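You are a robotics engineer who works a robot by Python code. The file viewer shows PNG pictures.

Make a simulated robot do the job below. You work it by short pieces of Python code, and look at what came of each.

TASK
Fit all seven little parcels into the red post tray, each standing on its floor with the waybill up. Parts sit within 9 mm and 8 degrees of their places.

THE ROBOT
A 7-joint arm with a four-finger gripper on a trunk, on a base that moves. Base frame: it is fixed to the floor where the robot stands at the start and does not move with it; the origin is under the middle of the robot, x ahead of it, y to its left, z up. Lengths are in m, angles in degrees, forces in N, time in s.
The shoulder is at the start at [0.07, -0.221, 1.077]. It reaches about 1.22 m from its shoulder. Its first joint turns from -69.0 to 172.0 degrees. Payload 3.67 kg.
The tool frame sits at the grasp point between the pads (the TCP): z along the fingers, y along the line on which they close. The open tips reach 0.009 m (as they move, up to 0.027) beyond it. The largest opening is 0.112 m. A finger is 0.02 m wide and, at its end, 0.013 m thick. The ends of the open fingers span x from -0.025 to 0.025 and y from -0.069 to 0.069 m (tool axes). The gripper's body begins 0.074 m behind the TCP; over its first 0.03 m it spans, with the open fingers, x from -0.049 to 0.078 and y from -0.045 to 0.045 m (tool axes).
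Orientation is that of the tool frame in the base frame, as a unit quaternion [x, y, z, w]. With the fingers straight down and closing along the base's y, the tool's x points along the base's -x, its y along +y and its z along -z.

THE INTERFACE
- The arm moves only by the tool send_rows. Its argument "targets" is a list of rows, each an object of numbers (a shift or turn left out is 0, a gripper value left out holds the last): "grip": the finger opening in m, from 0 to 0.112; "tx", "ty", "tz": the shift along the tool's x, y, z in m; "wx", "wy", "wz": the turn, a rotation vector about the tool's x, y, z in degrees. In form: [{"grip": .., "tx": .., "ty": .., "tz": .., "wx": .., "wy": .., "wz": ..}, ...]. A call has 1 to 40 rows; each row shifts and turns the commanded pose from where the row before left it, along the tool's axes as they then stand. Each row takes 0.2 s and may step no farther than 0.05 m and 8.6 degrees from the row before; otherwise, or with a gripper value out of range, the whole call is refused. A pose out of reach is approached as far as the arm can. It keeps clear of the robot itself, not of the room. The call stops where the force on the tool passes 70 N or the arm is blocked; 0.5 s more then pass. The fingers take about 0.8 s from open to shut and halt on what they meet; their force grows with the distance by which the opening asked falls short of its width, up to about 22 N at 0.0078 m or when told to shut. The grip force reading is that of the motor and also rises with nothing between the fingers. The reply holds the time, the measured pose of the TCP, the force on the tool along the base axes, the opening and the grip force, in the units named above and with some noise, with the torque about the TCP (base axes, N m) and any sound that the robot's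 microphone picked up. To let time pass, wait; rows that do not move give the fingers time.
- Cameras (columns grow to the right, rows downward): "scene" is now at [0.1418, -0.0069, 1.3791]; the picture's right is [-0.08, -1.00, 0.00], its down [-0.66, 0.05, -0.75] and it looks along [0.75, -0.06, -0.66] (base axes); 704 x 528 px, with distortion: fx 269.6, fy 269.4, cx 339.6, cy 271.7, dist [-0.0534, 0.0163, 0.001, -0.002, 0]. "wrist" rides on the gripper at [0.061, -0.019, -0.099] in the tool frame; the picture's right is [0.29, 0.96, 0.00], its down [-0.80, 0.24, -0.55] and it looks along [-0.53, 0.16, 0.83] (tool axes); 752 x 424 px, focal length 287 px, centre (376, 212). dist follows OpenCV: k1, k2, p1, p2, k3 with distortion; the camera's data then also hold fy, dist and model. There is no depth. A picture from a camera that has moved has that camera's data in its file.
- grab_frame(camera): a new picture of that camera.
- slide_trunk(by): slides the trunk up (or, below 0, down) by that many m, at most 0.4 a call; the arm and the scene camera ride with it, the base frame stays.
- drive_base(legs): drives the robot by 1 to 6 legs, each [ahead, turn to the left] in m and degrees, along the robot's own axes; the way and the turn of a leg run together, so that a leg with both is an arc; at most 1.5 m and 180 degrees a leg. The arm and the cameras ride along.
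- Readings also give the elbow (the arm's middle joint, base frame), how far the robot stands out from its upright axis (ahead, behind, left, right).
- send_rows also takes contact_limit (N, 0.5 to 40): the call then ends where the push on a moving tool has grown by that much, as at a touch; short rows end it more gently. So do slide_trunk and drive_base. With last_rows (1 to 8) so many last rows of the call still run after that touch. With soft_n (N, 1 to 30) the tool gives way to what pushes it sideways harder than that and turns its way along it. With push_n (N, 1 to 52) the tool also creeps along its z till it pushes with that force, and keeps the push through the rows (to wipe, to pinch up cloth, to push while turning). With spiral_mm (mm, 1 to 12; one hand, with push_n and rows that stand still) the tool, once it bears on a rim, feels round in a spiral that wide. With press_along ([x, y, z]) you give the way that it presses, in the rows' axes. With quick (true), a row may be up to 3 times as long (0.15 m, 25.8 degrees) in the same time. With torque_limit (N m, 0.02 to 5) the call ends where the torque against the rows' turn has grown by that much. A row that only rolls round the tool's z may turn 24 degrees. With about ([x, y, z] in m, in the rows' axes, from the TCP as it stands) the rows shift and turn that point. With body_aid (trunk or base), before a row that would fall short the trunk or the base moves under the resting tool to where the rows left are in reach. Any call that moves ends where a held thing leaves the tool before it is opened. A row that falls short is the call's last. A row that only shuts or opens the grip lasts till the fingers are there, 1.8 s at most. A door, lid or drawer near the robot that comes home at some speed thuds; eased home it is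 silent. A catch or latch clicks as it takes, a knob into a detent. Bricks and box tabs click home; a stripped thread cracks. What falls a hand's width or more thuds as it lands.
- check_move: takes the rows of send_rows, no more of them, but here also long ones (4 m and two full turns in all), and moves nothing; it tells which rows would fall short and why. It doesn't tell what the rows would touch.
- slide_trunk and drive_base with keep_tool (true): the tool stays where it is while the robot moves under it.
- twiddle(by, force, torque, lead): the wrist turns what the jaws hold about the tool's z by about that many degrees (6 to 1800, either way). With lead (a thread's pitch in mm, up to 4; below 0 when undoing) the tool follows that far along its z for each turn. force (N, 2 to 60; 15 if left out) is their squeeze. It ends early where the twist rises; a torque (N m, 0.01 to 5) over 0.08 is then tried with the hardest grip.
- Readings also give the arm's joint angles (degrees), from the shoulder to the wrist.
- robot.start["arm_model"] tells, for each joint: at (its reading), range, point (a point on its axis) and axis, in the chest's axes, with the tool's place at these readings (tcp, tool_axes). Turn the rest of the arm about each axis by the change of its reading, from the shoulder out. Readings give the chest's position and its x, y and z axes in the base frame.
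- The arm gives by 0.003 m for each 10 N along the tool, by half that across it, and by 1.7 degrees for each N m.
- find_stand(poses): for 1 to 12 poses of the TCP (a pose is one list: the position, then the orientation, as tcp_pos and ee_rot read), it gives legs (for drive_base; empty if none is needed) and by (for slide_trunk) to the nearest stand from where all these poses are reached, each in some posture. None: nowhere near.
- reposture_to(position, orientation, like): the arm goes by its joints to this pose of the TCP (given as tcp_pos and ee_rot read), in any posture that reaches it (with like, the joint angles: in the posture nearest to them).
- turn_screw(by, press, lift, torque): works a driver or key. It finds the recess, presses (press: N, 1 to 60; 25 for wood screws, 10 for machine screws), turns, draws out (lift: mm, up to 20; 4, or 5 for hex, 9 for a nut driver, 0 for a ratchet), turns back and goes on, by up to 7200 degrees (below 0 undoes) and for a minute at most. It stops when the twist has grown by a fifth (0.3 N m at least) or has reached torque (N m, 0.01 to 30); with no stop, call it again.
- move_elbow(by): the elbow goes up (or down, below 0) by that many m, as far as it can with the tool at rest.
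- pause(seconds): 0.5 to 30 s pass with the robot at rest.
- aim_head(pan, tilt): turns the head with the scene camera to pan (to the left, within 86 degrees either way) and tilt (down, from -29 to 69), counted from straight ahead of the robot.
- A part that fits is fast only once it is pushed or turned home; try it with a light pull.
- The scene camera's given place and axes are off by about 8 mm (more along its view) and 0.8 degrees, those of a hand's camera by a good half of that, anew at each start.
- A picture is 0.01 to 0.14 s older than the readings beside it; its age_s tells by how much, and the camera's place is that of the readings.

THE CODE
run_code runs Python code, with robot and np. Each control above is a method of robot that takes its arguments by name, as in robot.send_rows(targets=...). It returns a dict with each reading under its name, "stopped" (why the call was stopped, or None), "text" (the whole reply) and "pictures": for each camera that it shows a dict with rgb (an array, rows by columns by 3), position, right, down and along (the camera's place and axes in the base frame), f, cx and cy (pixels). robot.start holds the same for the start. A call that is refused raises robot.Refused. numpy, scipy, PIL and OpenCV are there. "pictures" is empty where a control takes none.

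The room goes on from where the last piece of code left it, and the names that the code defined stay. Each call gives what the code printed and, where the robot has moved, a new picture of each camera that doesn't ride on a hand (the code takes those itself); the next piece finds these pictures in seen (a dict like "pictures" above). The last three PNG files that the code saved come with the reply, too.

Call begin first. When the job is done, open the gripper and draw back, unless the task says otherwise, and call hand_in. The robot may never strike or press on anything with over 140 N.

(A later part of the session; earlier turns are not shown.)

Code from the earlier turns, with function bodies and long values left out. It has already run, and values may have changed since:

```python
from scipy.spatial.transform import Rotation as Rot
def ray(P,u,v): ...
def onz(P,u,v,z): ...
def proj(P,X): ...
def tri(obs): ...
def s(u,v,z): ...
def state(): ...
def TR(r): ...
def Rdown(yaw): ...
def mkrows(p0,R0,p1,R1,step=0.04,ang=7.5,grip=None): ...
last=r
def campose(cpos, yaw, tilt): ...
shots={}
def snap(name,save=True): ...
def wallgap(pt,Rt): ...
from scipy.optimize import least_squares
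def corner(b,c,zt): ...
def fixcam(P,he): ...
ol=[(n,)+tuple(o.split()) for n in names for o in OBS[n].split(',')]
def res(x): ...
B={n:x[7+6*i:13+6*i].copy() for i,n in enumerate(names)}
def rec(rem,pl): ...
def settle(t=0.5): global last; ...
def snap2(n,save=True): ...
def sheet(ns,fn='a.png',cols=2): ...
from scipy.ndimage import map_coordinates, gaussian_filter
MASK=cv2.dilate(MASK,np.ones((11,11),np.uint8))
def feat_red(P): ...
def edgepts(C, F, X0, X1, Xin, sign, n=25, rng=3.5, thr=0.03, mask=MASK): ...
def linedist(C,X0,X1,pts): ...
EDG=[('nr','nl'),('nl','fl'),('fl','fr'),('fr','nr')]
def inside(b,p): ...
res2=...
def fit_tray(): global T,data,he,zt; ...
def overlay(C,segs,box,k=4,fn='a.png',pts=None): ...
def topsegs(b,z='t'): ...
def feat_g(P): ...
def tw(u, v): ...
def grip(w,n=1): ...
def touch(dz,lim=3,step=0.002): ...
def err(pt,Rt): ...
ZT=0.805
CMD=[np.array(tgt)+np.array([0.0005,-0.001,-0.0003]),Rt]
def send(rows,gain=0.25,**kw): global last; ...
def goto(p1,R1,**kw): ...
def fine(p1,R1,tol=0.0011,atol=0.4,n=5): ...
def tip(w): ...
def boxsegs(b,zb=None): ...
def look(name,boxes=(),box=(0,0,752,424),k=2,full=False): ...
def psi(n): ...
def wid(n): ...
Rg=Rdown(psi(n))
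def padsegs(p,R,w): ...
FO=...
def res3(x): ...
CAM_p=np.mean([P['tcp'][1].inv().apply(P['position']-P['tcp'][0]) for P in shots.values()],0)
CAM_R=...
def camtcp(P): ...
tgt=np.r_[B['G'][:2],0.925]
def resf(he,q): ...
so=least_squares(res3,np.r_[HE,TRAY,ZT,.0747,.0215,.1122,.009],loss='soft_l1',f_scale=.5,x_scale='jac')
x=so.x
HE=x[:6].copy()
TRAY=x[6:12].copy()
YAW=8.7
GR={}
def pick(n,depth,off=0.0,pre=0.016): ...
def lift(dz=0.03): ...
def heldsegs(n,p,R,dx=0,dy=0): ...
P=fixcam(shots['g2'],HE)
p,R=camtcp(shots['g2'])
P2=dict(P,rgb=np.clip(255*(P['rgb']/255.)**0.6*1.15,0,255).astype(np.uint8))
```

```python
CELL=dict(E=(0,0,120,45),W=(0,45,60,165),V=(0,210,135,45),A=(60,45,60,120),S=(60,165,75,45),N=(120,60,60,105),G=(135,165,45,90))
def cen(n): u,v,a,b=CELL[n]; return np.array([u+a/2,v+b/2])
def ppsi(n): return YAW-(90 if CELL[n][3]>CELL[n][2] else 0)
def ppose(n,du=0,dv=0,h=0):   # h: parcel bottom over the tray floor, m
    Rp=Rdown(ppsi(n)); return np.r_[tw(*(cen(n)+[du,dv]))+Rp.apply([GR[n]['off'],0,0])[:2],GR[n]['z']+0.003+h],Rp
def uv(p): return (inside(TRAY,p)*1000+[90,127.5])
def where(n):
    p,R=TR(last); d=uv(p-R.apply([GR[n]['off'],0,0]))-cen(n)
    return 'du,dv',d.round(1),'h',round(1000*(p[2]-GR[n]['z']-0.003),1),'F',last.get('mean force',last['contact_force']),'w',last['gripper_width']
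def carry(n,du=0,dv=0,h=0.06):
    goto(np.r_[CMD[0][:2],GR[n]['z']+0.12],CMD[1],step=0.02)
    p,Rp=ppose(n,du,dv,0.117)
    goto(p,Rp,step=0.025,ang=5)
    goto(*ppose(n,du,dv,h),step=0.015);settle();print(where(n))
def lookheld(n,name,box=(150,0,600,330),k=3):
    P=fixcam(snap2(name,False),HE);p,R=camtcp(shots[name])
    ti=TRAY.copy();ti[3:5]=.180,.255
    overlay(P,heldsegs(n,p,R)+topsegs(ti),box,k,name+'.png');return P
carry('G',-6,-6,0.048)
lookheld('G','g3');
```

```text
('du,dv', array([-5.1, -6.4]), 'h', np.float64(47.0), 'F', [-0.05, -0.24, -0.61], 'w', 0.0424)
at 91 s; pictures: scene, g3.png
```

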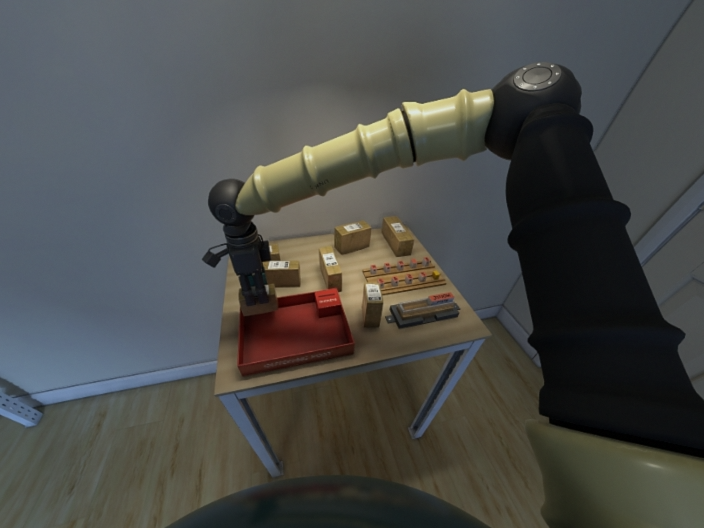

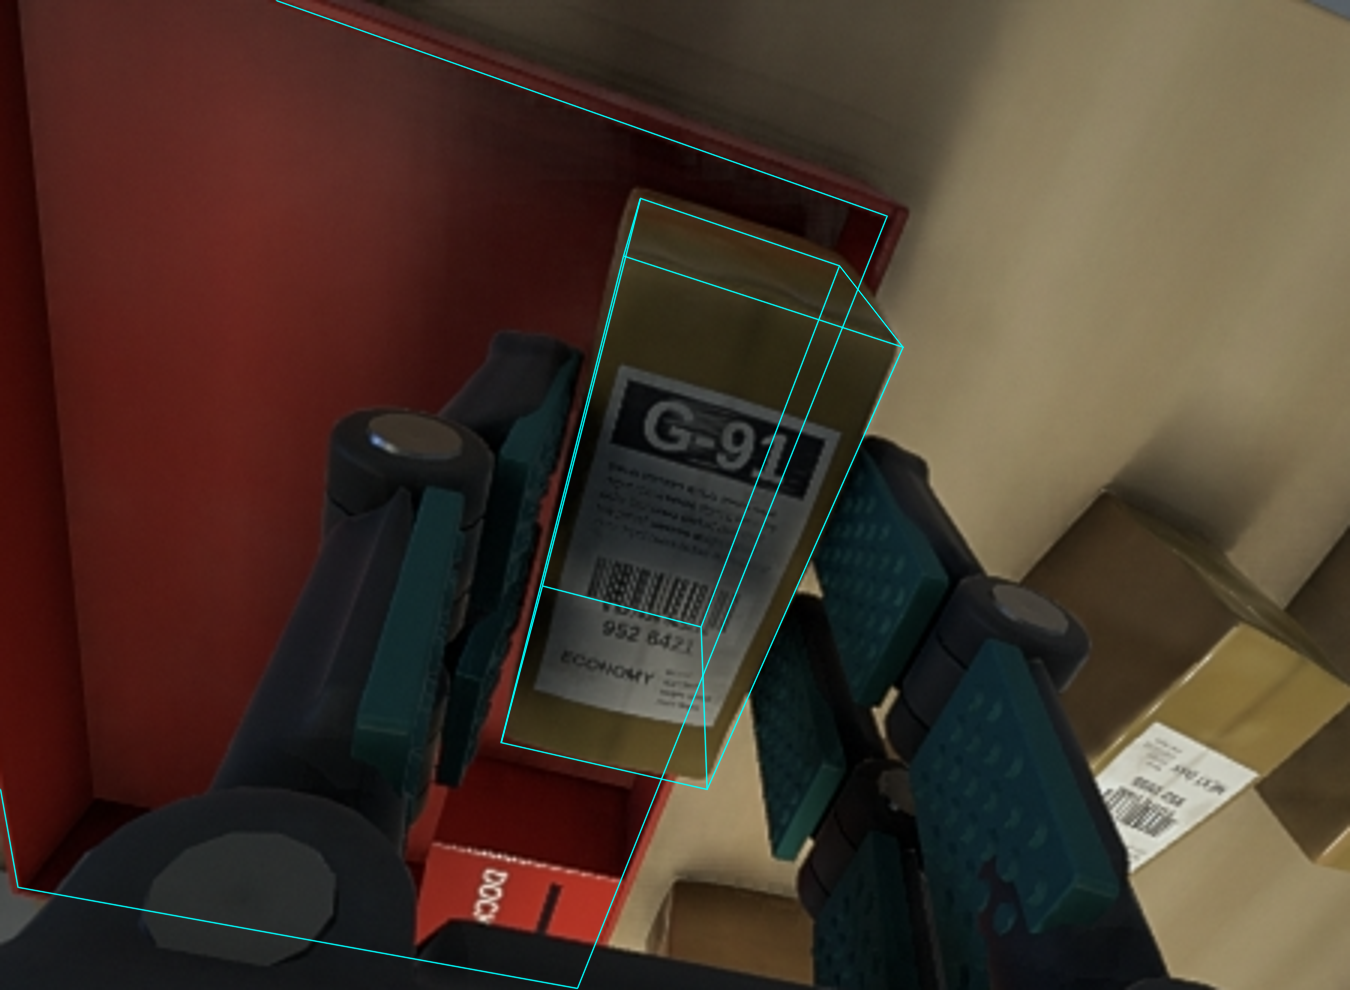

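```python
def ease(n,du,dv,h,step=0.0005,lim=2.0):
    r=goto(*ppose(n,du,dv,h),step=step,contact_limit=lim);st=r['stopped'];f=r['contact_force'];settle();print(f,where(n));return st
ease('G',-6,-6,0.003,step=0.003,lim=3)
ease('G',-2,-6,0.003,step=0.001)
ease('G',3.5,-6,0.003)
lookheld('G','g4');
```

```text
[0.4, 0.2, 0.5] ('du,dv', array([-5.9, -6. ]), 'h', np.float64(4.0), 'F', [0.78, -0.25, 1.15], 'w', 0.0424)
STOPPED stopped in row 3: the force on the tool changed by as much as was asked; the commanded pose now lies on the row's line, as far along as the tool got
[0.9, 0.0, 0.8] ('du,dv', array([-5.8, -6.1]), 'h', np.float64(3.9), 'F', [0.43, 0.27, 0.36], 'w', 0.0424)
STOPPED stopped in row 2: the force on the tool changed by as much as was asked; the commanded pose now lies on the row's line, as far along as the tool got
[-0.8, -0.7, 1.4] ('du,dv', array([-5.8, -6.1]), 'h', np.float64(3.9), 'F', [-0.07, 0.33, 0.62], 'w', 0.0424)
at 99 s; pictures: scene, g4.png
```

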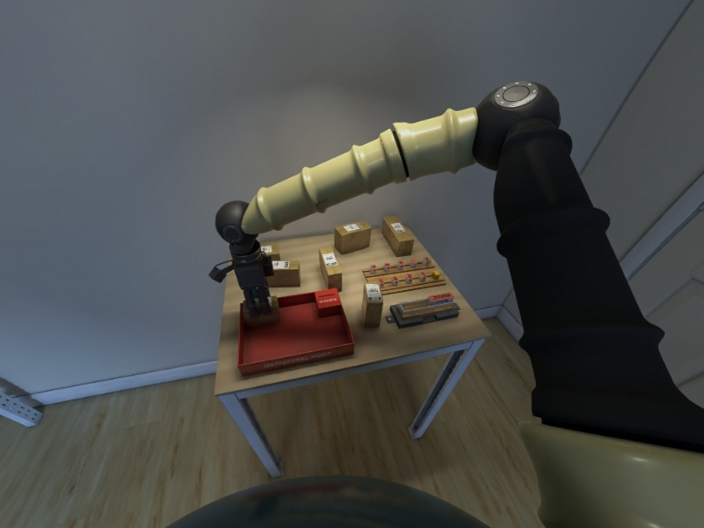

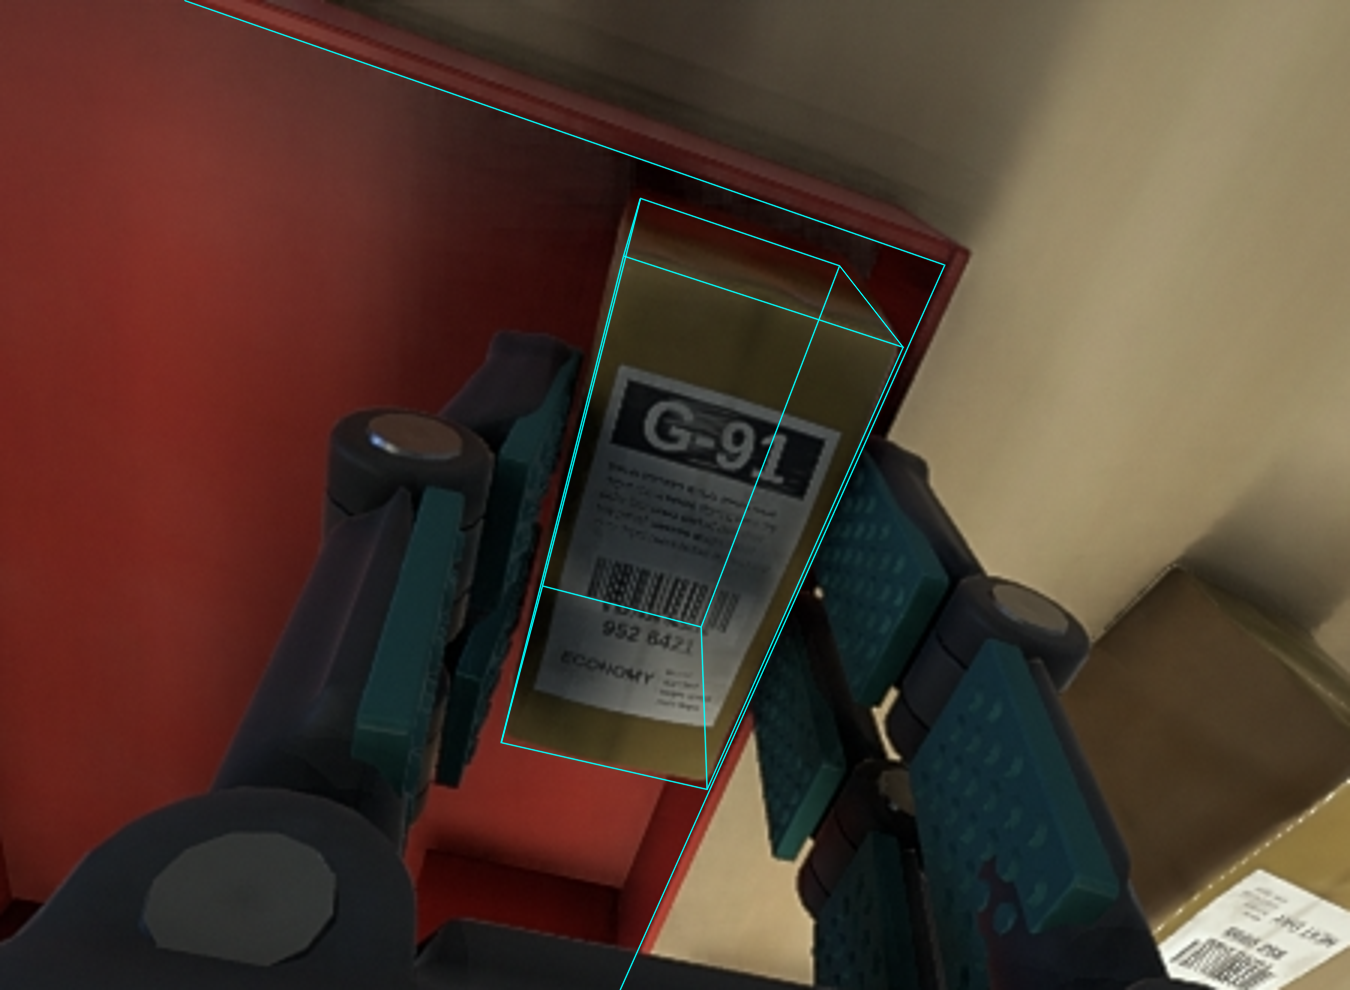

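```python
settle(2);print(where('G'))
for h in (0.006,0.009,0.005,0.003):
    goto(*ppose('G',-6,-6,h));settle(1.5);print(where('G'))
```

```text
('du,dv', array([-5.7, -6.3]), 'h', np.float64(3.9), 'F', [-0.18, 0.29, 0.53], 'w', 0.0424)
('du,dv', array([-5.2, -5.7]), 'h', np.float64(4.2), 'F', [0.17, -0.11, -0.55], 'w', 0.0424)
('du,dv', array([-5.1, -5.2]), 'h', np.float64(8.1), 'F', [0.13, -0.07, -1.05], 'w', 0.0424)
('du,dv', array([-6.2, -4.8]), 'h', np.float64(3.4), 'F', [-0.16, -0.2, -0.97], 'w', 0.0424)
('du,dv', array([-6.2, -4.8]), 'h', np.float64(2.7), 'F', [0.28, 0.31, 1.29], 'w', 0.0424)
at 109 s; pictures: scene
```

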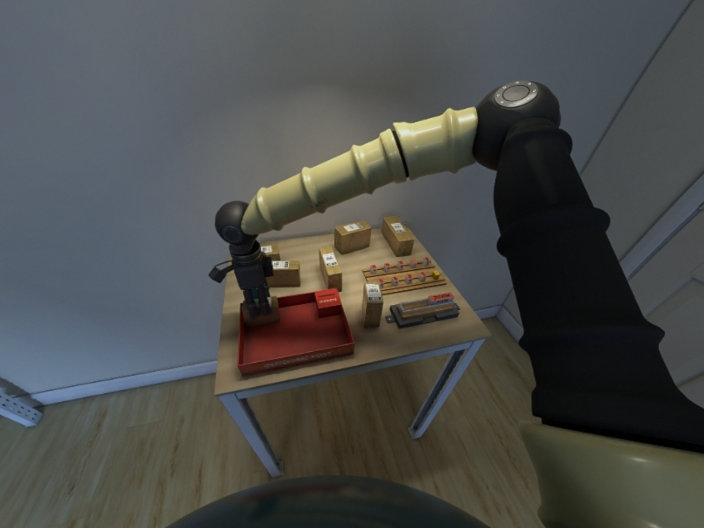

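```python
FL=0.006
def ppose(n,du=0,dv=0,h=0):
    Rp=Rdown(ppsi(n)); return np.r_[tw(*(cen(n)+[du,dv]))+Rp.apply([GR[n]['off'],0,0])[:2],GR[n]['z']+FL+h],Rp
def where(n):
    p,R=TR(last); d=uv(p-R.apply([GR[n]['off'],0,0]))-cen(n)
    return f"du,dv {d.round(1)} h {1000*(p[2]-GR[n]['z']-FL):.1f} yaw {np.degrees((R*Rdown(ppsi(n)).inv()).as_rotvec()).round(2)} F {last.get('mean force',last['contact_force'])} w {last['gripper_width']}"
goto(*ppose('G',-6,-6,0.003));settle();print(where('G'))
ease('G',-2,-6,0.003,step=0.001,lim=2.5)
ease('G',3.5,-6,0.003,lim=2.5)
lookheld('G','g4');
```

```text
du,dv [-5.5 -6.3] h 3.3 yaw [ 0.01 -0.16 -0.42] F [0.14, -0.12, -1.0] w 0.0424
[0.1, 0.3, -0.1] du,dv [-1. -7.] h 2.9 yaw [0.   0.   0.06] F [0.03, -0.23, -1.11] w 0.0424
STOPPED stopped in row 9: the force on the tool changed by as much as was asked; the commanded pose now lies on the row's line, as far along as the tool got
[-1.2, 0.1, -1.1] du,dv [ 1.2 -5.8] h 2.6 yaw [ 0.    0.   -0.03] F [-1.59, -0.24, -0.18] w 0.0424
at 115 s; pictures: scene, g4.png
```

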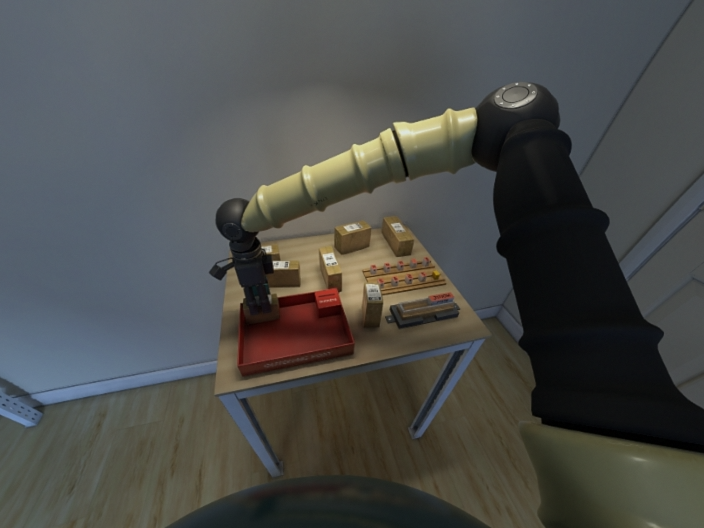

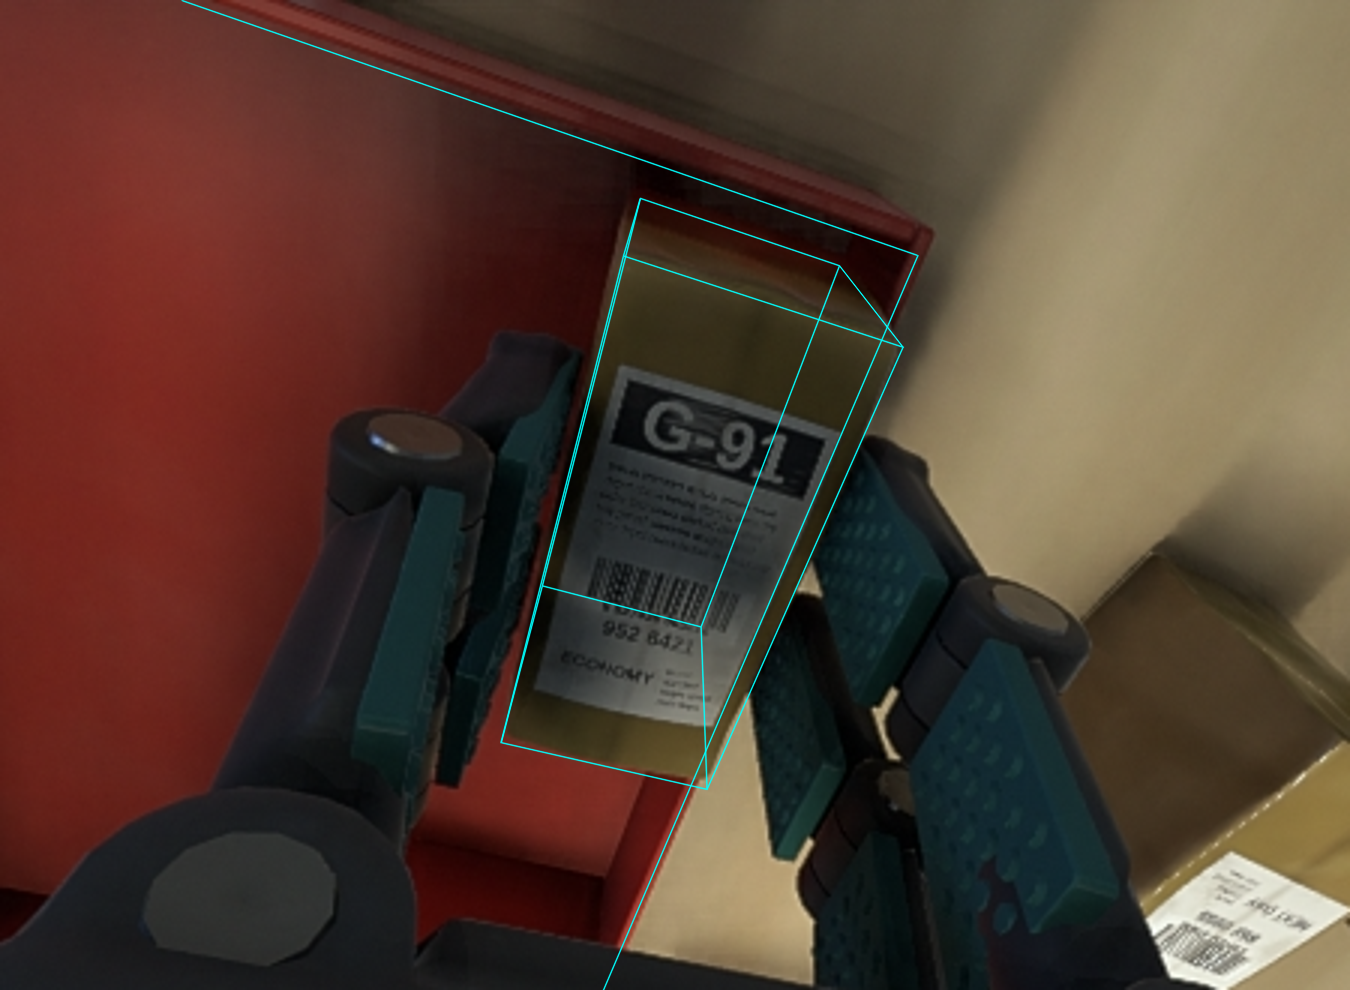

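```python
ease('G',0,-3,0.003,step=0.001,lim=3)
ease('G',0,3.5,0.003,lim=2.5)
lookheld('G','g4');
```

```text
[-0.4, -0.7, -0.4] du,dv [-0.8 -3.8] h 2.6 yaw [0.   0.   0.06] F [-0.25, -0.04, -0.64] w 0.0424
STOPPED stopped in row 13: the force on the tool changed by as much as was asked; the commanded pose now lies on the row's line, as far along as the tool got
[0.3, -1.4, 0.1] du,dv [0.8 0.8] h 2.6 yaw [0.   0.   0.06] F [0.1, -0.43, -0.65] w 0.0424
at 120 s; pictures: scene, g4.png
```

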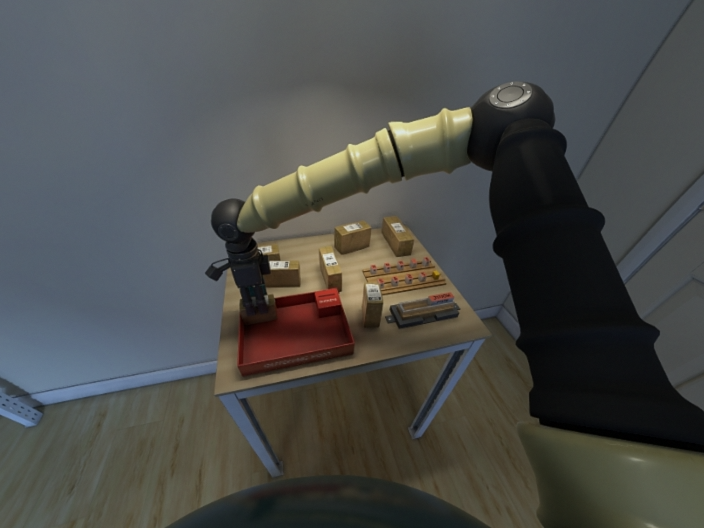

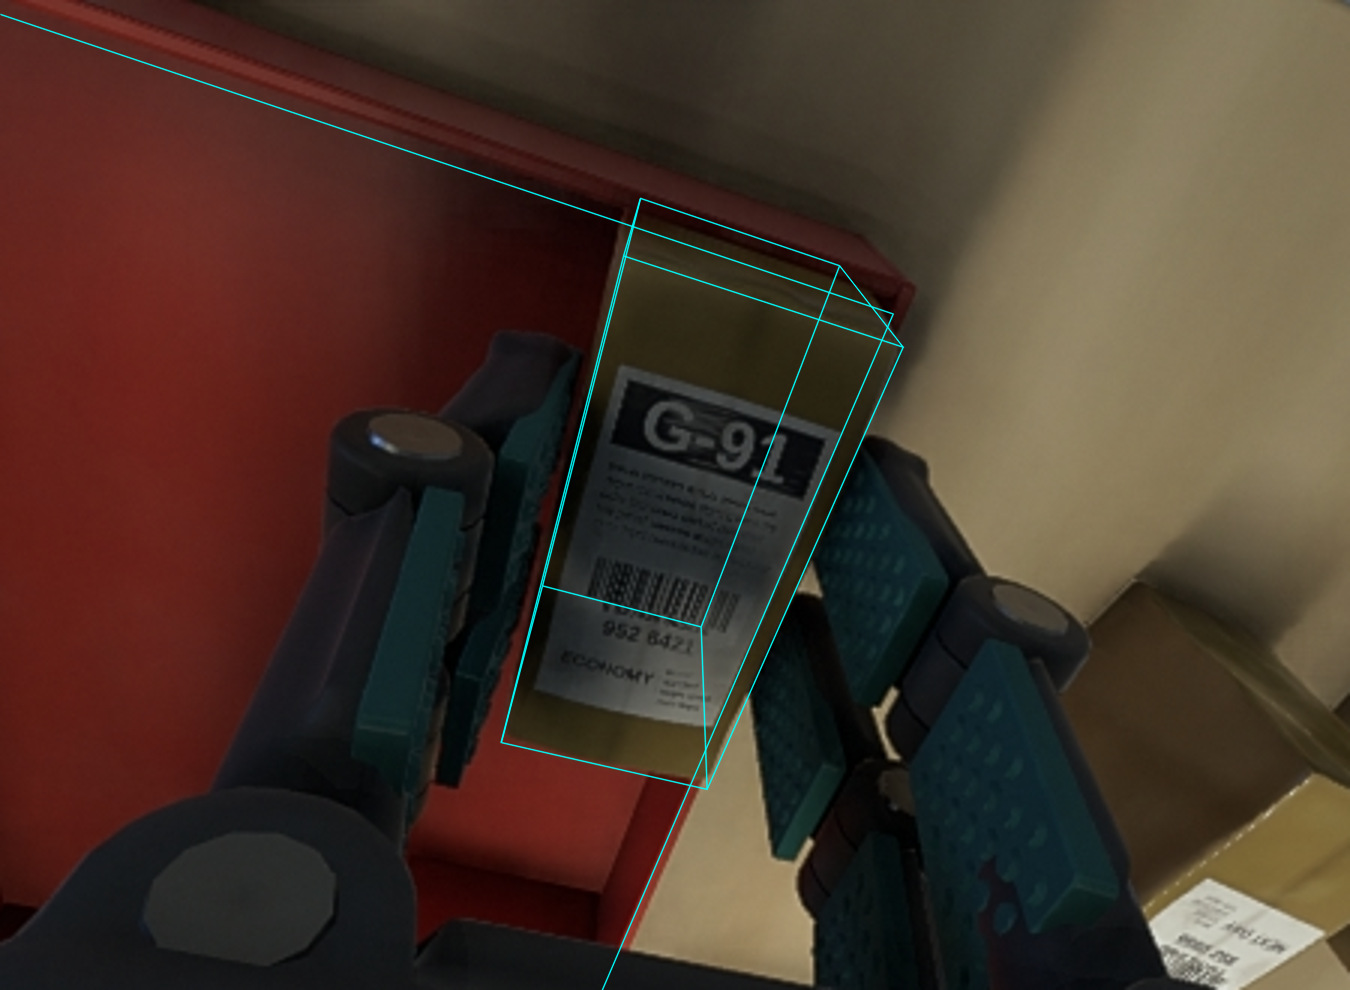

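```python
def setdown(n,du,dv,lim=3.5):
    goto(*ppose(n,du,dv,-0.002),step=0.001,contact_limit=lim);settle();print('down',where(n))
def release(n,extra=0.012,up=0.05):
    w=last['gripper_width'];grip(w+0.004);grip(w+extra);settle();print('open',where(n))
    goto(CMD[0]+[0,0,0.02],CMD[1],step=0.005);goto(CMD[0]+[0,0,up],CMD[1],step=0.02)
ease('G',1.3,1.0,0.002,lim=2.5)
setdown('G',1.0,1.0)
release('G')
lookheld('G','g5');
```

```text
[-0.6, 1.1, -0.4] du,dv [0.8 0.8] h 2.6 yaw [0.   0.   0.06] F [0.03, 0.23, -1.09] w 0.0424
STOPPED stopped in row 5: the force on the tool changed by as much as was asked; the commanded pose now lies on the row's line, as far along as the tool got
down du,dv [1.2 0.5] h 0.8 yaw [0.16 0.01 0.06] F [-0.12, 0.6, 0.62] w 0.0424
open du,dv [0.3 3. ] h 0.1 yaw [-0.41  0.05  0.06] F [-0.09, -0.22, 0.31] w 0.0542
at 128 s; pictures: scene, g5.png
```

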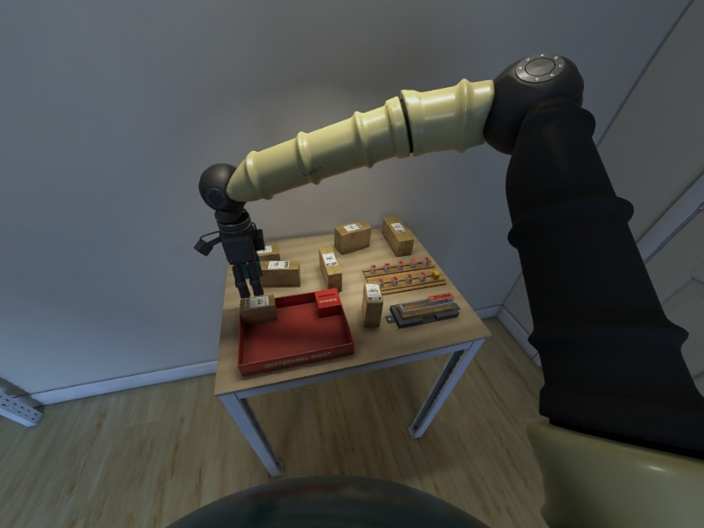

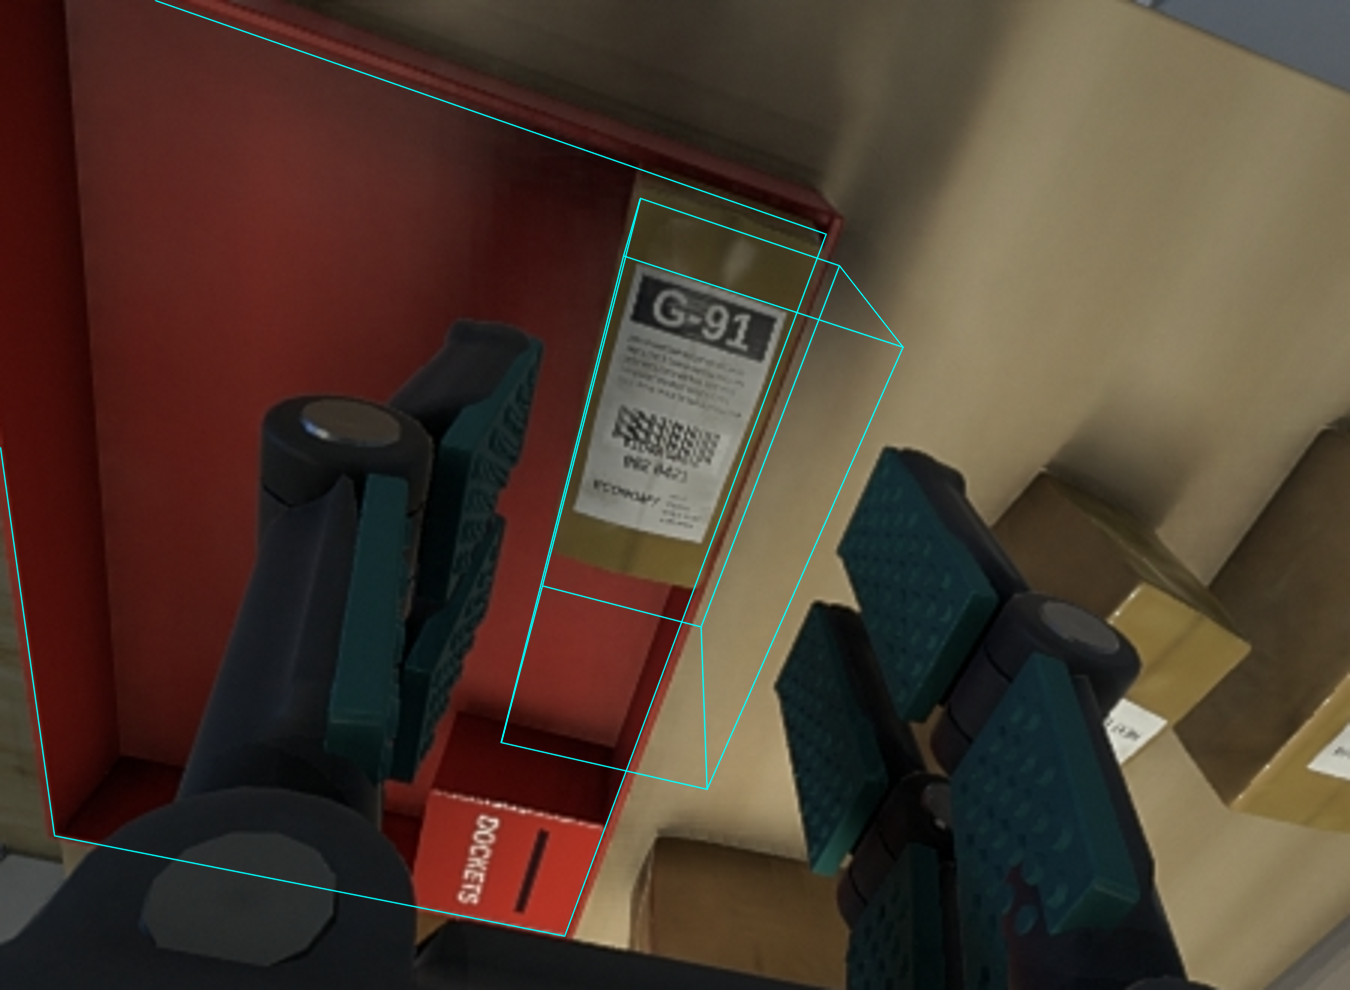

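```python
Cs={k:fixcam(shots[k],HE) for k in shots}
for n in 'ENAWVS':
    oo=[o for o in ol if o[0]==n]
    so=least_squares(lambda b:np.concatenate([proj(Cs[v],corner(b,c,ZT))[0]-np.array([float(a),float(bb)])/2 for _,v,c,a,bb in oo]),B[n],loss='soft_l1',x_scale='jac')
    B[n]=so.x;print(n,so.x.round(4),'h',round(so.x[5]-ZT,4))
def wid(n): return min(CELL[n][2:])/1000-0.0025
def length(n): return max(CELL[n][2:])/1000-0.0025
def hover(n,name,dz=0.07,w=0.09):
    b=B[n];Rg=Rdown(psi(n))
    if CMD[0][2]<0.96: goto(np.r_[CMD[0][:2],0.96],CMD[1])
    goto(np.r_[b[:2],0.97],Rg,grip=w)
    goto(np.r_[b[:2],b[5]+dz],Rg,step=0.02)
    P=fixcam(snap2(name,False),HE);print(last['joint angles'])
    overlay(P,boxsegs(b),(230,10,560,310),4,name+'.png');return P
hover('N','n1');
```

```text
E [ 0.7588  0.1056 -2.1995  0.0395  0.1139  0.8728] h 0.0678
N [0.8454 0.1656 9.6266 0.0541 0.0996 0.8644] h 0.0594
A [ 0.9317 -0.1315 22.2371  0.0531  0.1142  0.8825] h 0.0775
W [ 0.9461 -0.2952  7.5463  0.158   0.0544  0.8693] h 0.0643
V [ 0.7704 -0.043  10.2791  0.1298  0.0397  0.8746] h 0.0696
S [ 0.6074 -0.1434 -2.7155  0.0694  0.0393  0.895 ] h 0.09
[109.3, 3.6, 67.7, 68.2, 116.1, 78.8, -41.5]
at 132 s; pictures: scene, n1.png
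```

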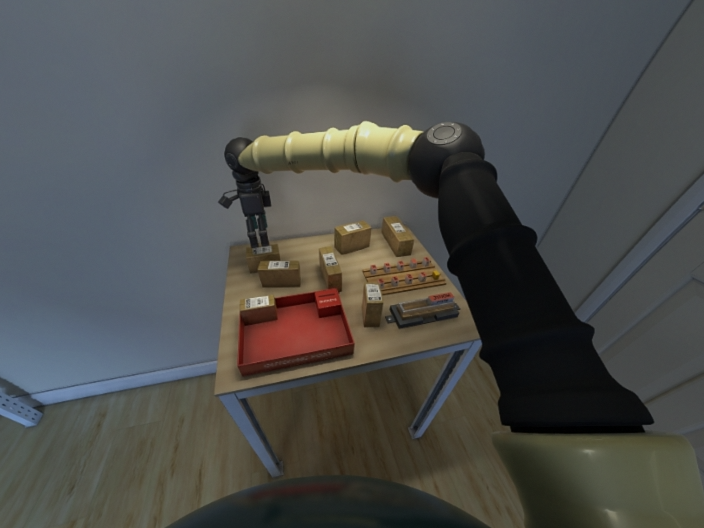

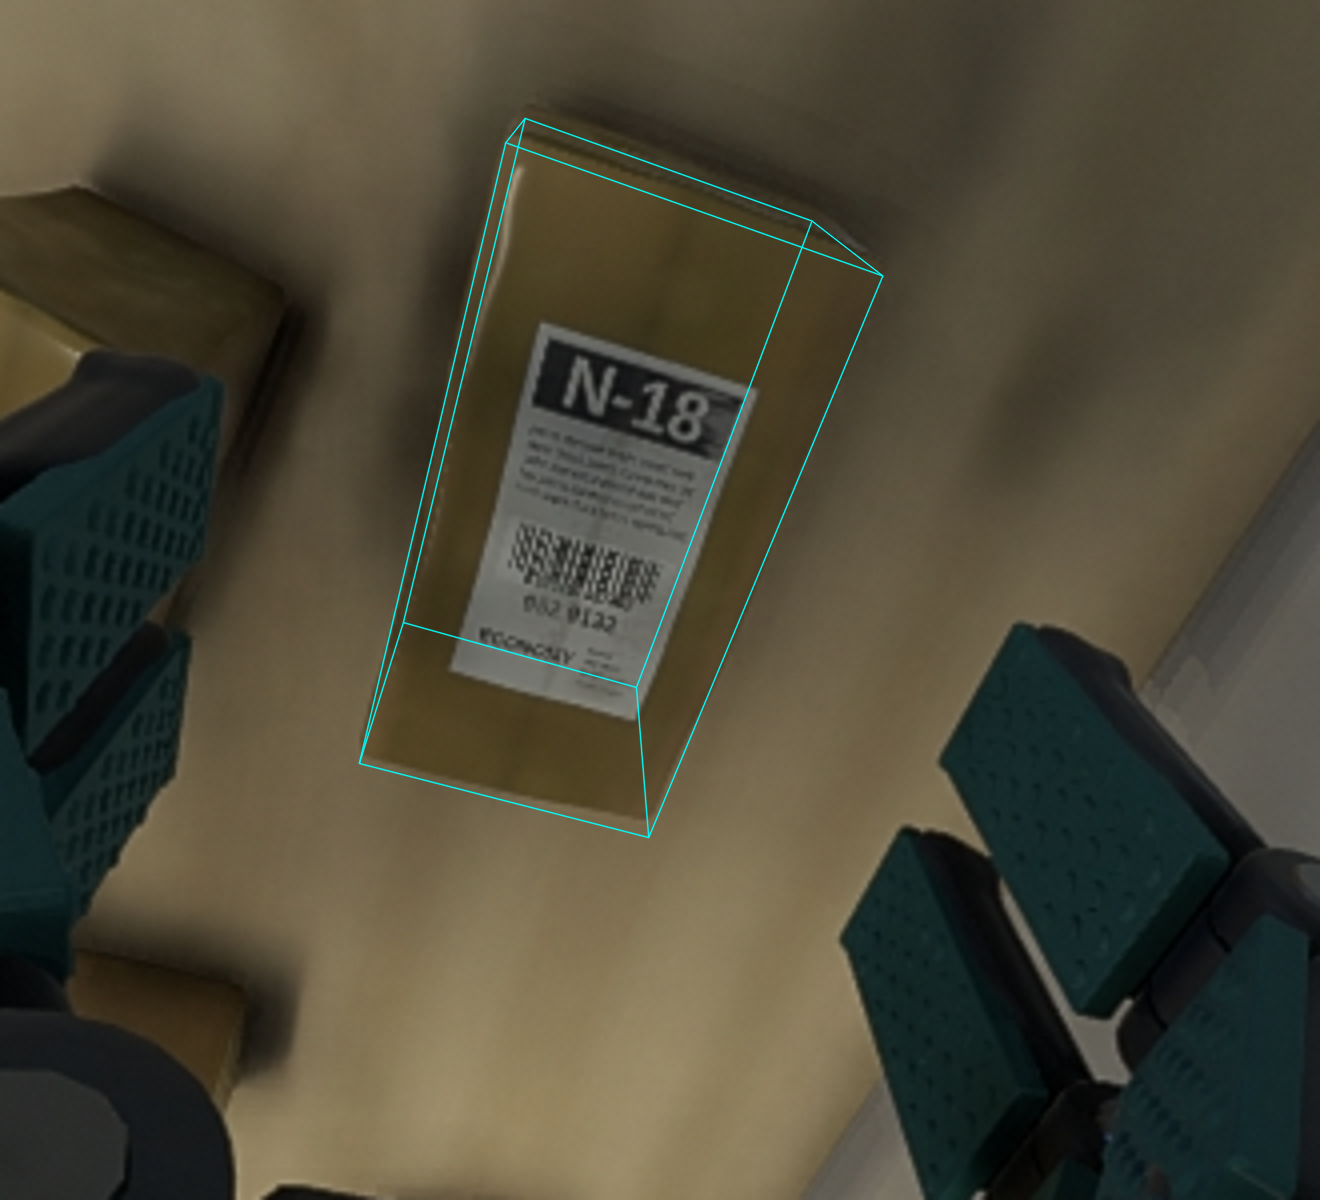

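```python
def feat_lab(P):
    im=P['rgb'].astype(float); return (im[...,2]-0.55*im[...,0])/ (gaussian_filter(im[...,0],3)+10)
def fitlabel(L,views,free=(0,1,2,3,4,5),rngs=(6,4,3),masks=None,verbose=False):
    L=np.array(L,float);free=list(free)
    C={v:fixcam(shots[v],HE) for v in views};F={v:feat_lab(C[v]) for v in views}
    for rg in rngs:
        D=[]
        for v in views:
            for c0,c1 in EDG:
                pts=edgepts(C[v],F[v],corner(L,c0+'t',0),corner(L,c1+'t',0),np.r_[L[:2],L[5]],1,n=12,rng=rg,thr=0.06,mask=MASK if v[0] in 'vc' else None)
                if len(pts)>4: D.append((v,c0+'t',c1+'t',pts))
        def rs(q):
            M=L.copy();M[free]=q
            return np.concatenate([linedist(C[v],corner(M,a,0),corner(M,b,0),pts)*(0.5 if v[0]=='v' else 1) for v,a,b,pts in D])
        so=least_squares(rs,L[free],loss='soft_l1',f_scale=.5,x_scale='jac');L[free]=so.x
    if verbose: print('   ',[(v,a[:2]+b[:2],round(float(np.median(linedist(C[v],corner(L,a,0),corner(L,b,0),pts))),1)) for v,a,b,pts in D])
    return L,np.median(np.abs(so.fun)),len(D)
VW=dict(G=['v3','v4','v6','v9','g1'],N=['v3','v4','v5','c1','n1'],E=['v1','v3','v7','c1','c3'],A=['v5','v6','c3','c6'],W=['v4','v6'],V=['v3','v7','v8','v9'],S=['v8','v9','c2','c6'])
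LB={}
for n in VW:
    b=B[n].copy();b[3:5]=(.033,.055) if b[4]>b[3] else (.055,.033)
    LB[n],e,k=fitlabel(b,VW[n],verbose=True);print(n,LB[n].round(4),'vs box',(1000*inside(B[n],LB[n])).round(1),round(LB[n][2]-B[n][2],2),round(1000*(LB[n][5]-B[n][5]),1),round(e,2),k)
```

```text
[('v3', 'nrnl', -0.7), ('v3', 'nlfl', 1.2), ('v3', 'flfr', 0.4), ('v3', 'frnr', -1.5), ('v4', 'nrnl', -0.5), ('v4', 'nlfl', 0.0), ('v4', 'flfr', 0.2), ('v4', 'frnr', -0.3), ('v6', 'nrnl', -1.1), ('v6', 'nlfl', -1.1), ('v6', 'flfr', 0.7), ('v6', 'frnr', 1.2), ('v9', 'nrnl', -1.1), ('v9', 'nlfl', 0.0), ('v9', 'flfr', 0.9), ('v9', 'frnr', 0.2), ('g1', 'nrnl', 0.5), ('g1', 'nlfl', -0.1), ('g1', 'flfr', -0.4), ('g1', 'frnr', -0.1)]
G [0.9303 0.0521 3.528  0.0328 0.0579 0.8596] vs box [2.  0.2] -0.74 -0.3 0.32 20
    [('v3', 'nrnl', 0.2), ('v3', 'nlfl', 1.4), ('v3', 'flfr', -0.3), ('v3', 'frnr', -1.3), ('v4', 'nrnl', 0.3), ('v4', 'nlfl', 0.1), ('v4', 'flfr', -0.4), ('v4', 'frnr', -0.3), ('v5', 'nrnl', 1.1), ('v5', 'nlfl', -0.2), ('v5', 'flfr', -1.0), ('v5', 'frnr', 0.3), ('c1', 'nrnl', 0.1), ('c1', 'nlfl', 0.4), ('c1', 'flfr', -0.6), ('c1', 'frnr', -0.5), ('n1', 'nrnl', -0.4), ('n1', 'nlfl', -0.4), ('n1', 'flfr', 0.9), ('n1', 'frnr', 1.0)]
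N [ 0.8458  0.1669 10.4531  0.0331  0.0581  0.8654] vs box [0.6 1.3] 0.83 1.0 0.33 20
    [('v1', 'nrnl', 0.3), ('v1', 'nlfl', 0.2), ('v1', 'flfr', -0.4), ('v1', 'frnr', -0.2), ('v3', 'nrnl', -0.1), ('v3', 'nlfl', 1.6), ('v3', 'flfr', 0.2), ('v3', 'frnr', -1.1), ('v7', 'nrnl', -0.0), ('v7', 'nlfl', -0.3), ('v7', 'flfr', -0.2), ('v7', 'frnr', 0.1), ('c1', 'nrnl', -0.1), ('c1', 'nlfl', 0.7), ('c1', 'flfr', 0.3), ('c1', 'frnr', -0.5), ('c3', 'nrnl', 0.4), ('c3', 'nlfl', -0.8), ('c3', 'flfr', -0.1), ('c3', 'frnr', 1.0)]
E [ 0.7599  0.1068 -3.2421  0.033   0.0586  0.8728] vs box [1.  1.3] -1.04 0.1 0.22 20
    [('v5', 'nrnl', 0.2), ('v5', 'nlfl', -1.3), ('v5', 'flfr', 0.2), ('v5', 'frnr', 1.4), ('v6', 'nrnl', -1.0), ('v6', 'nlfl', 0.6), ('v6', 'frnr', -0.8), ('c3', 'nrnl', 0.8), ('c3', 'nlfl', -0.4), ('c3', 'flfr', -0.6), ('c3', 'frnr', -0.1), ('c6', 'nrnl', -0.5), ('c6', 'nlfl', 0.2), ('c6', 'flfr', 0.4)]
A [ 0.9328 -0.1315 22.3513  0.0338  0.058   0.8856] vs box [ 1.  -0.4] 0.11 3.2 0.45 14
    [('v4', 'nrnl', 0.1), ('v4', 'nlfl', -0.1), ('v4', 'flfr', -0.3), ('v4', 'frnr', -0.4), ('v6', 'nrnl', -0.1), ('v6', 'nlfl', 0.1), ('v6', 'flfr', 0.3), ('v6', 'frnr', 0.1)]
W [ 0.9466 -0.2964  7.9378  0.0582  0.0335  0.8703] vs box [ 0.3 -1.3] 0.39 1.0 0.07 8
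    [('v3', 'nrnl', 0.1), ('v3', 'nlfl', 0.9), ('v3', 'frnr', -0.6), ('v7', 'nrnl', 0.5), ('v7', 'nlfl', 0.0), ('v7', 'flfr', -0.5), ('v7', 'frnr', 0.0), ('v8', 'nrnl', -0.4), ('v8', 'nlfl', -0.1), ('v8', 'frnr', 0.2), ('v9', 'nrnl', -0.3), ('v9', 'nlfl', -0.4), ('v9', 'flfr', 0.8), ('v9', 'frnr', 0.3)]
V [ 0.77   -0.0433 10.5129  0.0583  0.0333  0.8766] vs box [-0.4 -0.3] 0.23 2.0 0.19 14
    [('v8', 'nrnl', -0.4), ('v8', 'nlfl', -0.3), ('v8', 'flfr', 0.3), ('v8', 'frnr', -0.0), ('v9', 'nrnl', 0.1), ('v9', 'nlfl', -0.8), ('v9', 'flfr', 0.2), ('v9', 'frnr', 0.3), ('c2', 'nrnl', -0.0), ('c2', 'nlfl', -0.3), ('c2', 'flfr', 0.2), ('c2', 'frnr', -0.6), ('c6', 'nlfl', 0.3), ('c6', 'flfr', -1.1)]
S [ 0.6082 -0.1439 -3.2406  0.0579  0.0328  0.8952] vs box [ 0.8 -0.5] -0.53 0.1 0.23 14
at 132 s; pictures: none, as the robot has not moved
```

```python
for n in 'NEAWVS': B[n][[0,1,2,5]]=LB[n][[0,1,2,5]]
def labinit(b): 
    b=np.array(b,float);b[3:5]=(.0331,.0581) if b[4]>b[3] else (.0581,.0331);return b
def refine(n,name):
    L,e,k=fitlabel(labinit(B[n]),[name],free=(0,1,2,5),rngs=(7,4,3))
    print('refine',n,(1000*(L-B[n])[[0,1,5]]).round(1),round(L[2]-B[n][2],2),round(e,2),k)
    if k==4: B[n][[0,1,2,5]]=0.6*L[[0,1,2,5]]+0.4*B[n][[0,1,2,5]]
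def inhand(n,name,show=True):
    snap2(name,False);p,R=camtcp(shots[name]);ps=np.degrees(np.arctan2(*R.apply([-1,0,0])[[1,0]]))
    c=p+R.apply([-GR[n]['off'],0,GR[n]['z']-B[n][5]])
    L,e,k=fitlabel([c[0],c[1],ps,.0581,.0331,c[2]],[name],free=(0,1,2,5),rngs=(8,4,3))
    d=R.inv().apply(np.r_[L[:2],L[5]]-p)
    print('in hand',n,(1000*d).round(1),'yaw',round(L[2]-ps,2),'depth',round(1000*(tip(wid(n))-d[2]),1),round(e,2),k)
    if show: overlay(fixcam(shots[name],HE),topsegs(L),(230,10,560,310),3,name+'.png')
    return d
def pick(n,depth,off=0.0,pre=0.014):
    b=B[n];Rg=Rdown(psi(n));w=wid(n)
    xy=b[:2]+Rg.apply([off,0,0])[:2]
    z=b[5]-depth+tip(w)
    goto(np.r_[xy,z+depth+0.012],Rg,grip=w+pre,step=0.02)
    goto(np.r_[xy,z],Rg,step=0.006,contact_limit=6)
    if last['stopped']: return False
    print('at',fine(np.r_[xy,z],Rg),last['contact_force'])
    grip(w+0.004);grip(w-0.012);settle()
    print('grip',last['gripper_width'],last['grasp_force'],last['mean force'],err(np.r_[xy,z],Rg))
    GR[n]=dict(z=(z+last['tcp_pos'][2])/2,off=off);return True
refine('N','n1')
if pick('N',0.017): lift(); d=inhand('N','n2')
```

```text
refine N [-0.1 -0.2 -2. ] -0.05 0.1 4
at (array([ 0.4, -0.4,  0.3]), array([-0.23, -0.1 , -0.19])) [0.2, 0.5, -0.2]
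grip 0.0576 22.2 [-0.01, 0.2, 0.48] (array([ 0.2,  0.7, -0. ]), array([-0.23, -0.1 , -0.19]))
lifted 0.0576 22.0 [0.2, 0.15, -1.39] [0.02, 0.02, 0.01]
in hand N [ 1.3 -0.1  6.5] yaw 0.46 depth 17.4 0.15 4
at 139 s; pictures: scene, n2.png
```

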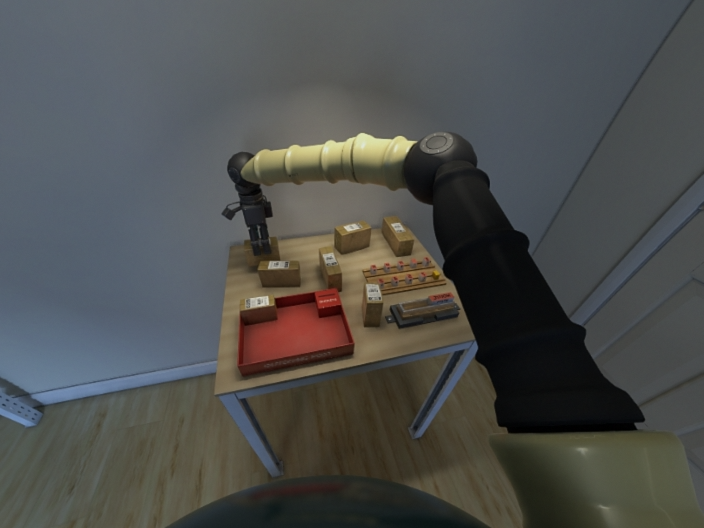

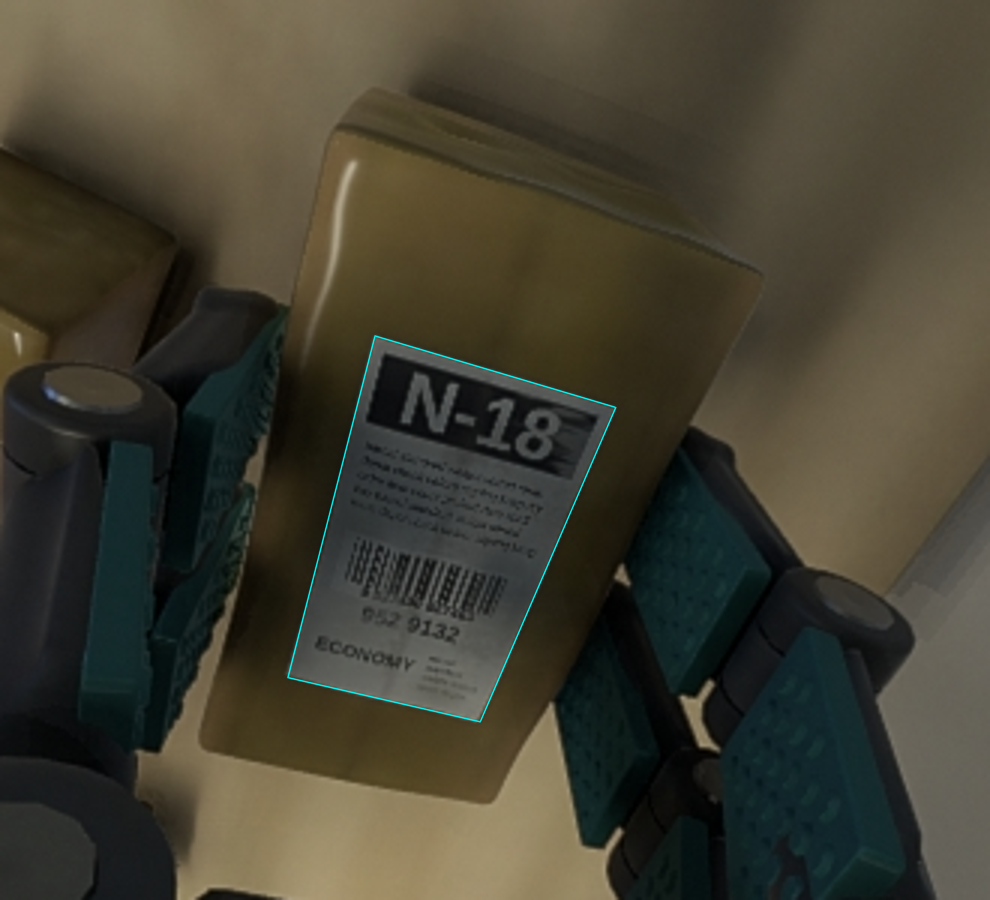

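```python
def held_from(n,name):
    p,R=camtcp(shots[name]);ps=np.degrees(np.arctan2(*R.apply([-1,0,0])[[1,0]]))
    c=p+R.apply([0,0,GR[n]['z']-B[n][5]])
    L,e,k=fitlabel([c[0],c[1],ps,.0581,.0331,c[2]],[name],free=(0,1,2,5),rngs=(8,4,3))
    return (1000*R.inv().apply(np.r_[L[:2],L[5]]-p)).round(1),round(L[2]-ps,2),k
print('G in hand',held_from('G','g2'),held_from('G','g4'))
PL={}
def placed(n,views):
    b=np.r_[tw(*cen(n)),YAW,CELL[n][2]/1000-.0025,CELL[n][3]/1000-.0025,B[n][5]+FL]
    L,e,k=fitlabel(labinit(b),views,free=(0,1,2,5),rngs=(8,4,3))
    b[[0,1,2,5]]=L[[0,1,2,5]];PL[n]=b
    print('placed',n,'du,dv',(uv(L)-cen(n)).round(1),'yaw',round(L[2]-YAW,2),'top',round(L[5],4),'rise',round(1000*(L[5]-B[n][5]),1),round(e,2),k)
placed('G',['g5'])
GR['N']['off']=-0.001
def heldsegs(n,p,R,dx=0,dy=0):
    b=B[n];L=length(n);w=wid(n);ztop=GR[n]['z']-b[5];zb=GR[n]['z']-ZT
    c=lambda sx,sy,z:p+R.apply([sx*L/2-GR[n]['off']+dx,sy*w/2+dy,z])
    q=[(1,1),(1,-1),(-1,-1),(-1,1)]
    return [(c(*q[i],z),c(*q[i-1],z)) for i in range(4) for z in(ztop,zb)]+[(c(*a,ztop),c(*a,zb)) for a in q]
carry('N',-6,0.5,0.062)
lookheld('N','n3');placed('G',['n3'])
```

```text
G in hand (array([-0.6,  0.1, 13.9]), np.float64(-0.19), 4) (array([-0.6,  0.1, 13.8]), np.float64(-0.19), 4)
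placed G du,dv [0.8 1.6] yaw 0.14 top 0.8649 rise 5.0 0.2 4
du,dv [-6.4  0.1] h 63.1 yaw [ 0.09 -0.07  0.06] F [-0.01, 0.15, -1.26] w 0.0576
Traceback (most recent call last):
  File "code34", line 22, in <module>
    lookheld('N','n3');placed('G',['n3'])
                       ~~~~~~^^^^^^^^^^^^
  File "code34", line 11, in placed
    L,e,k=fitlabel(labinit(b),views,free=(0,1,2,5),rngs=(8,4,3))
          ~~~~~~~~^^^^^^^^^^^^^^^^^^^^^^^^^^^^^^^^^^^^^^^^^^^^^^
  File "code32", line 16, in fitlabel
    so=least_squares(rs,L[free],loss='soft_l1',f_scale=.5,x_scale='jac');L[free]=so.x
  File "code32", line 15, in rs
    return np.concatenate([linedist(C[v],corner(M,a,0),corner(M,b,0),pts)*(0.5 if v[0]=='v' else 1) for v,a,b,pts in D])
           ~~~~~~~~~~~~~~^^^^^^^^^^^^^^^^^^^^^^^^^^^^^^^^^^^^^^^^^^^^^^^^^^^^^^^^^^^^^^^^^^^^^^^^^^^^^^^^^^^^^^^^^^^^^^^
ValueError: need at least one array to concatenate
at 145 s; pictures: scene, n3.png
```

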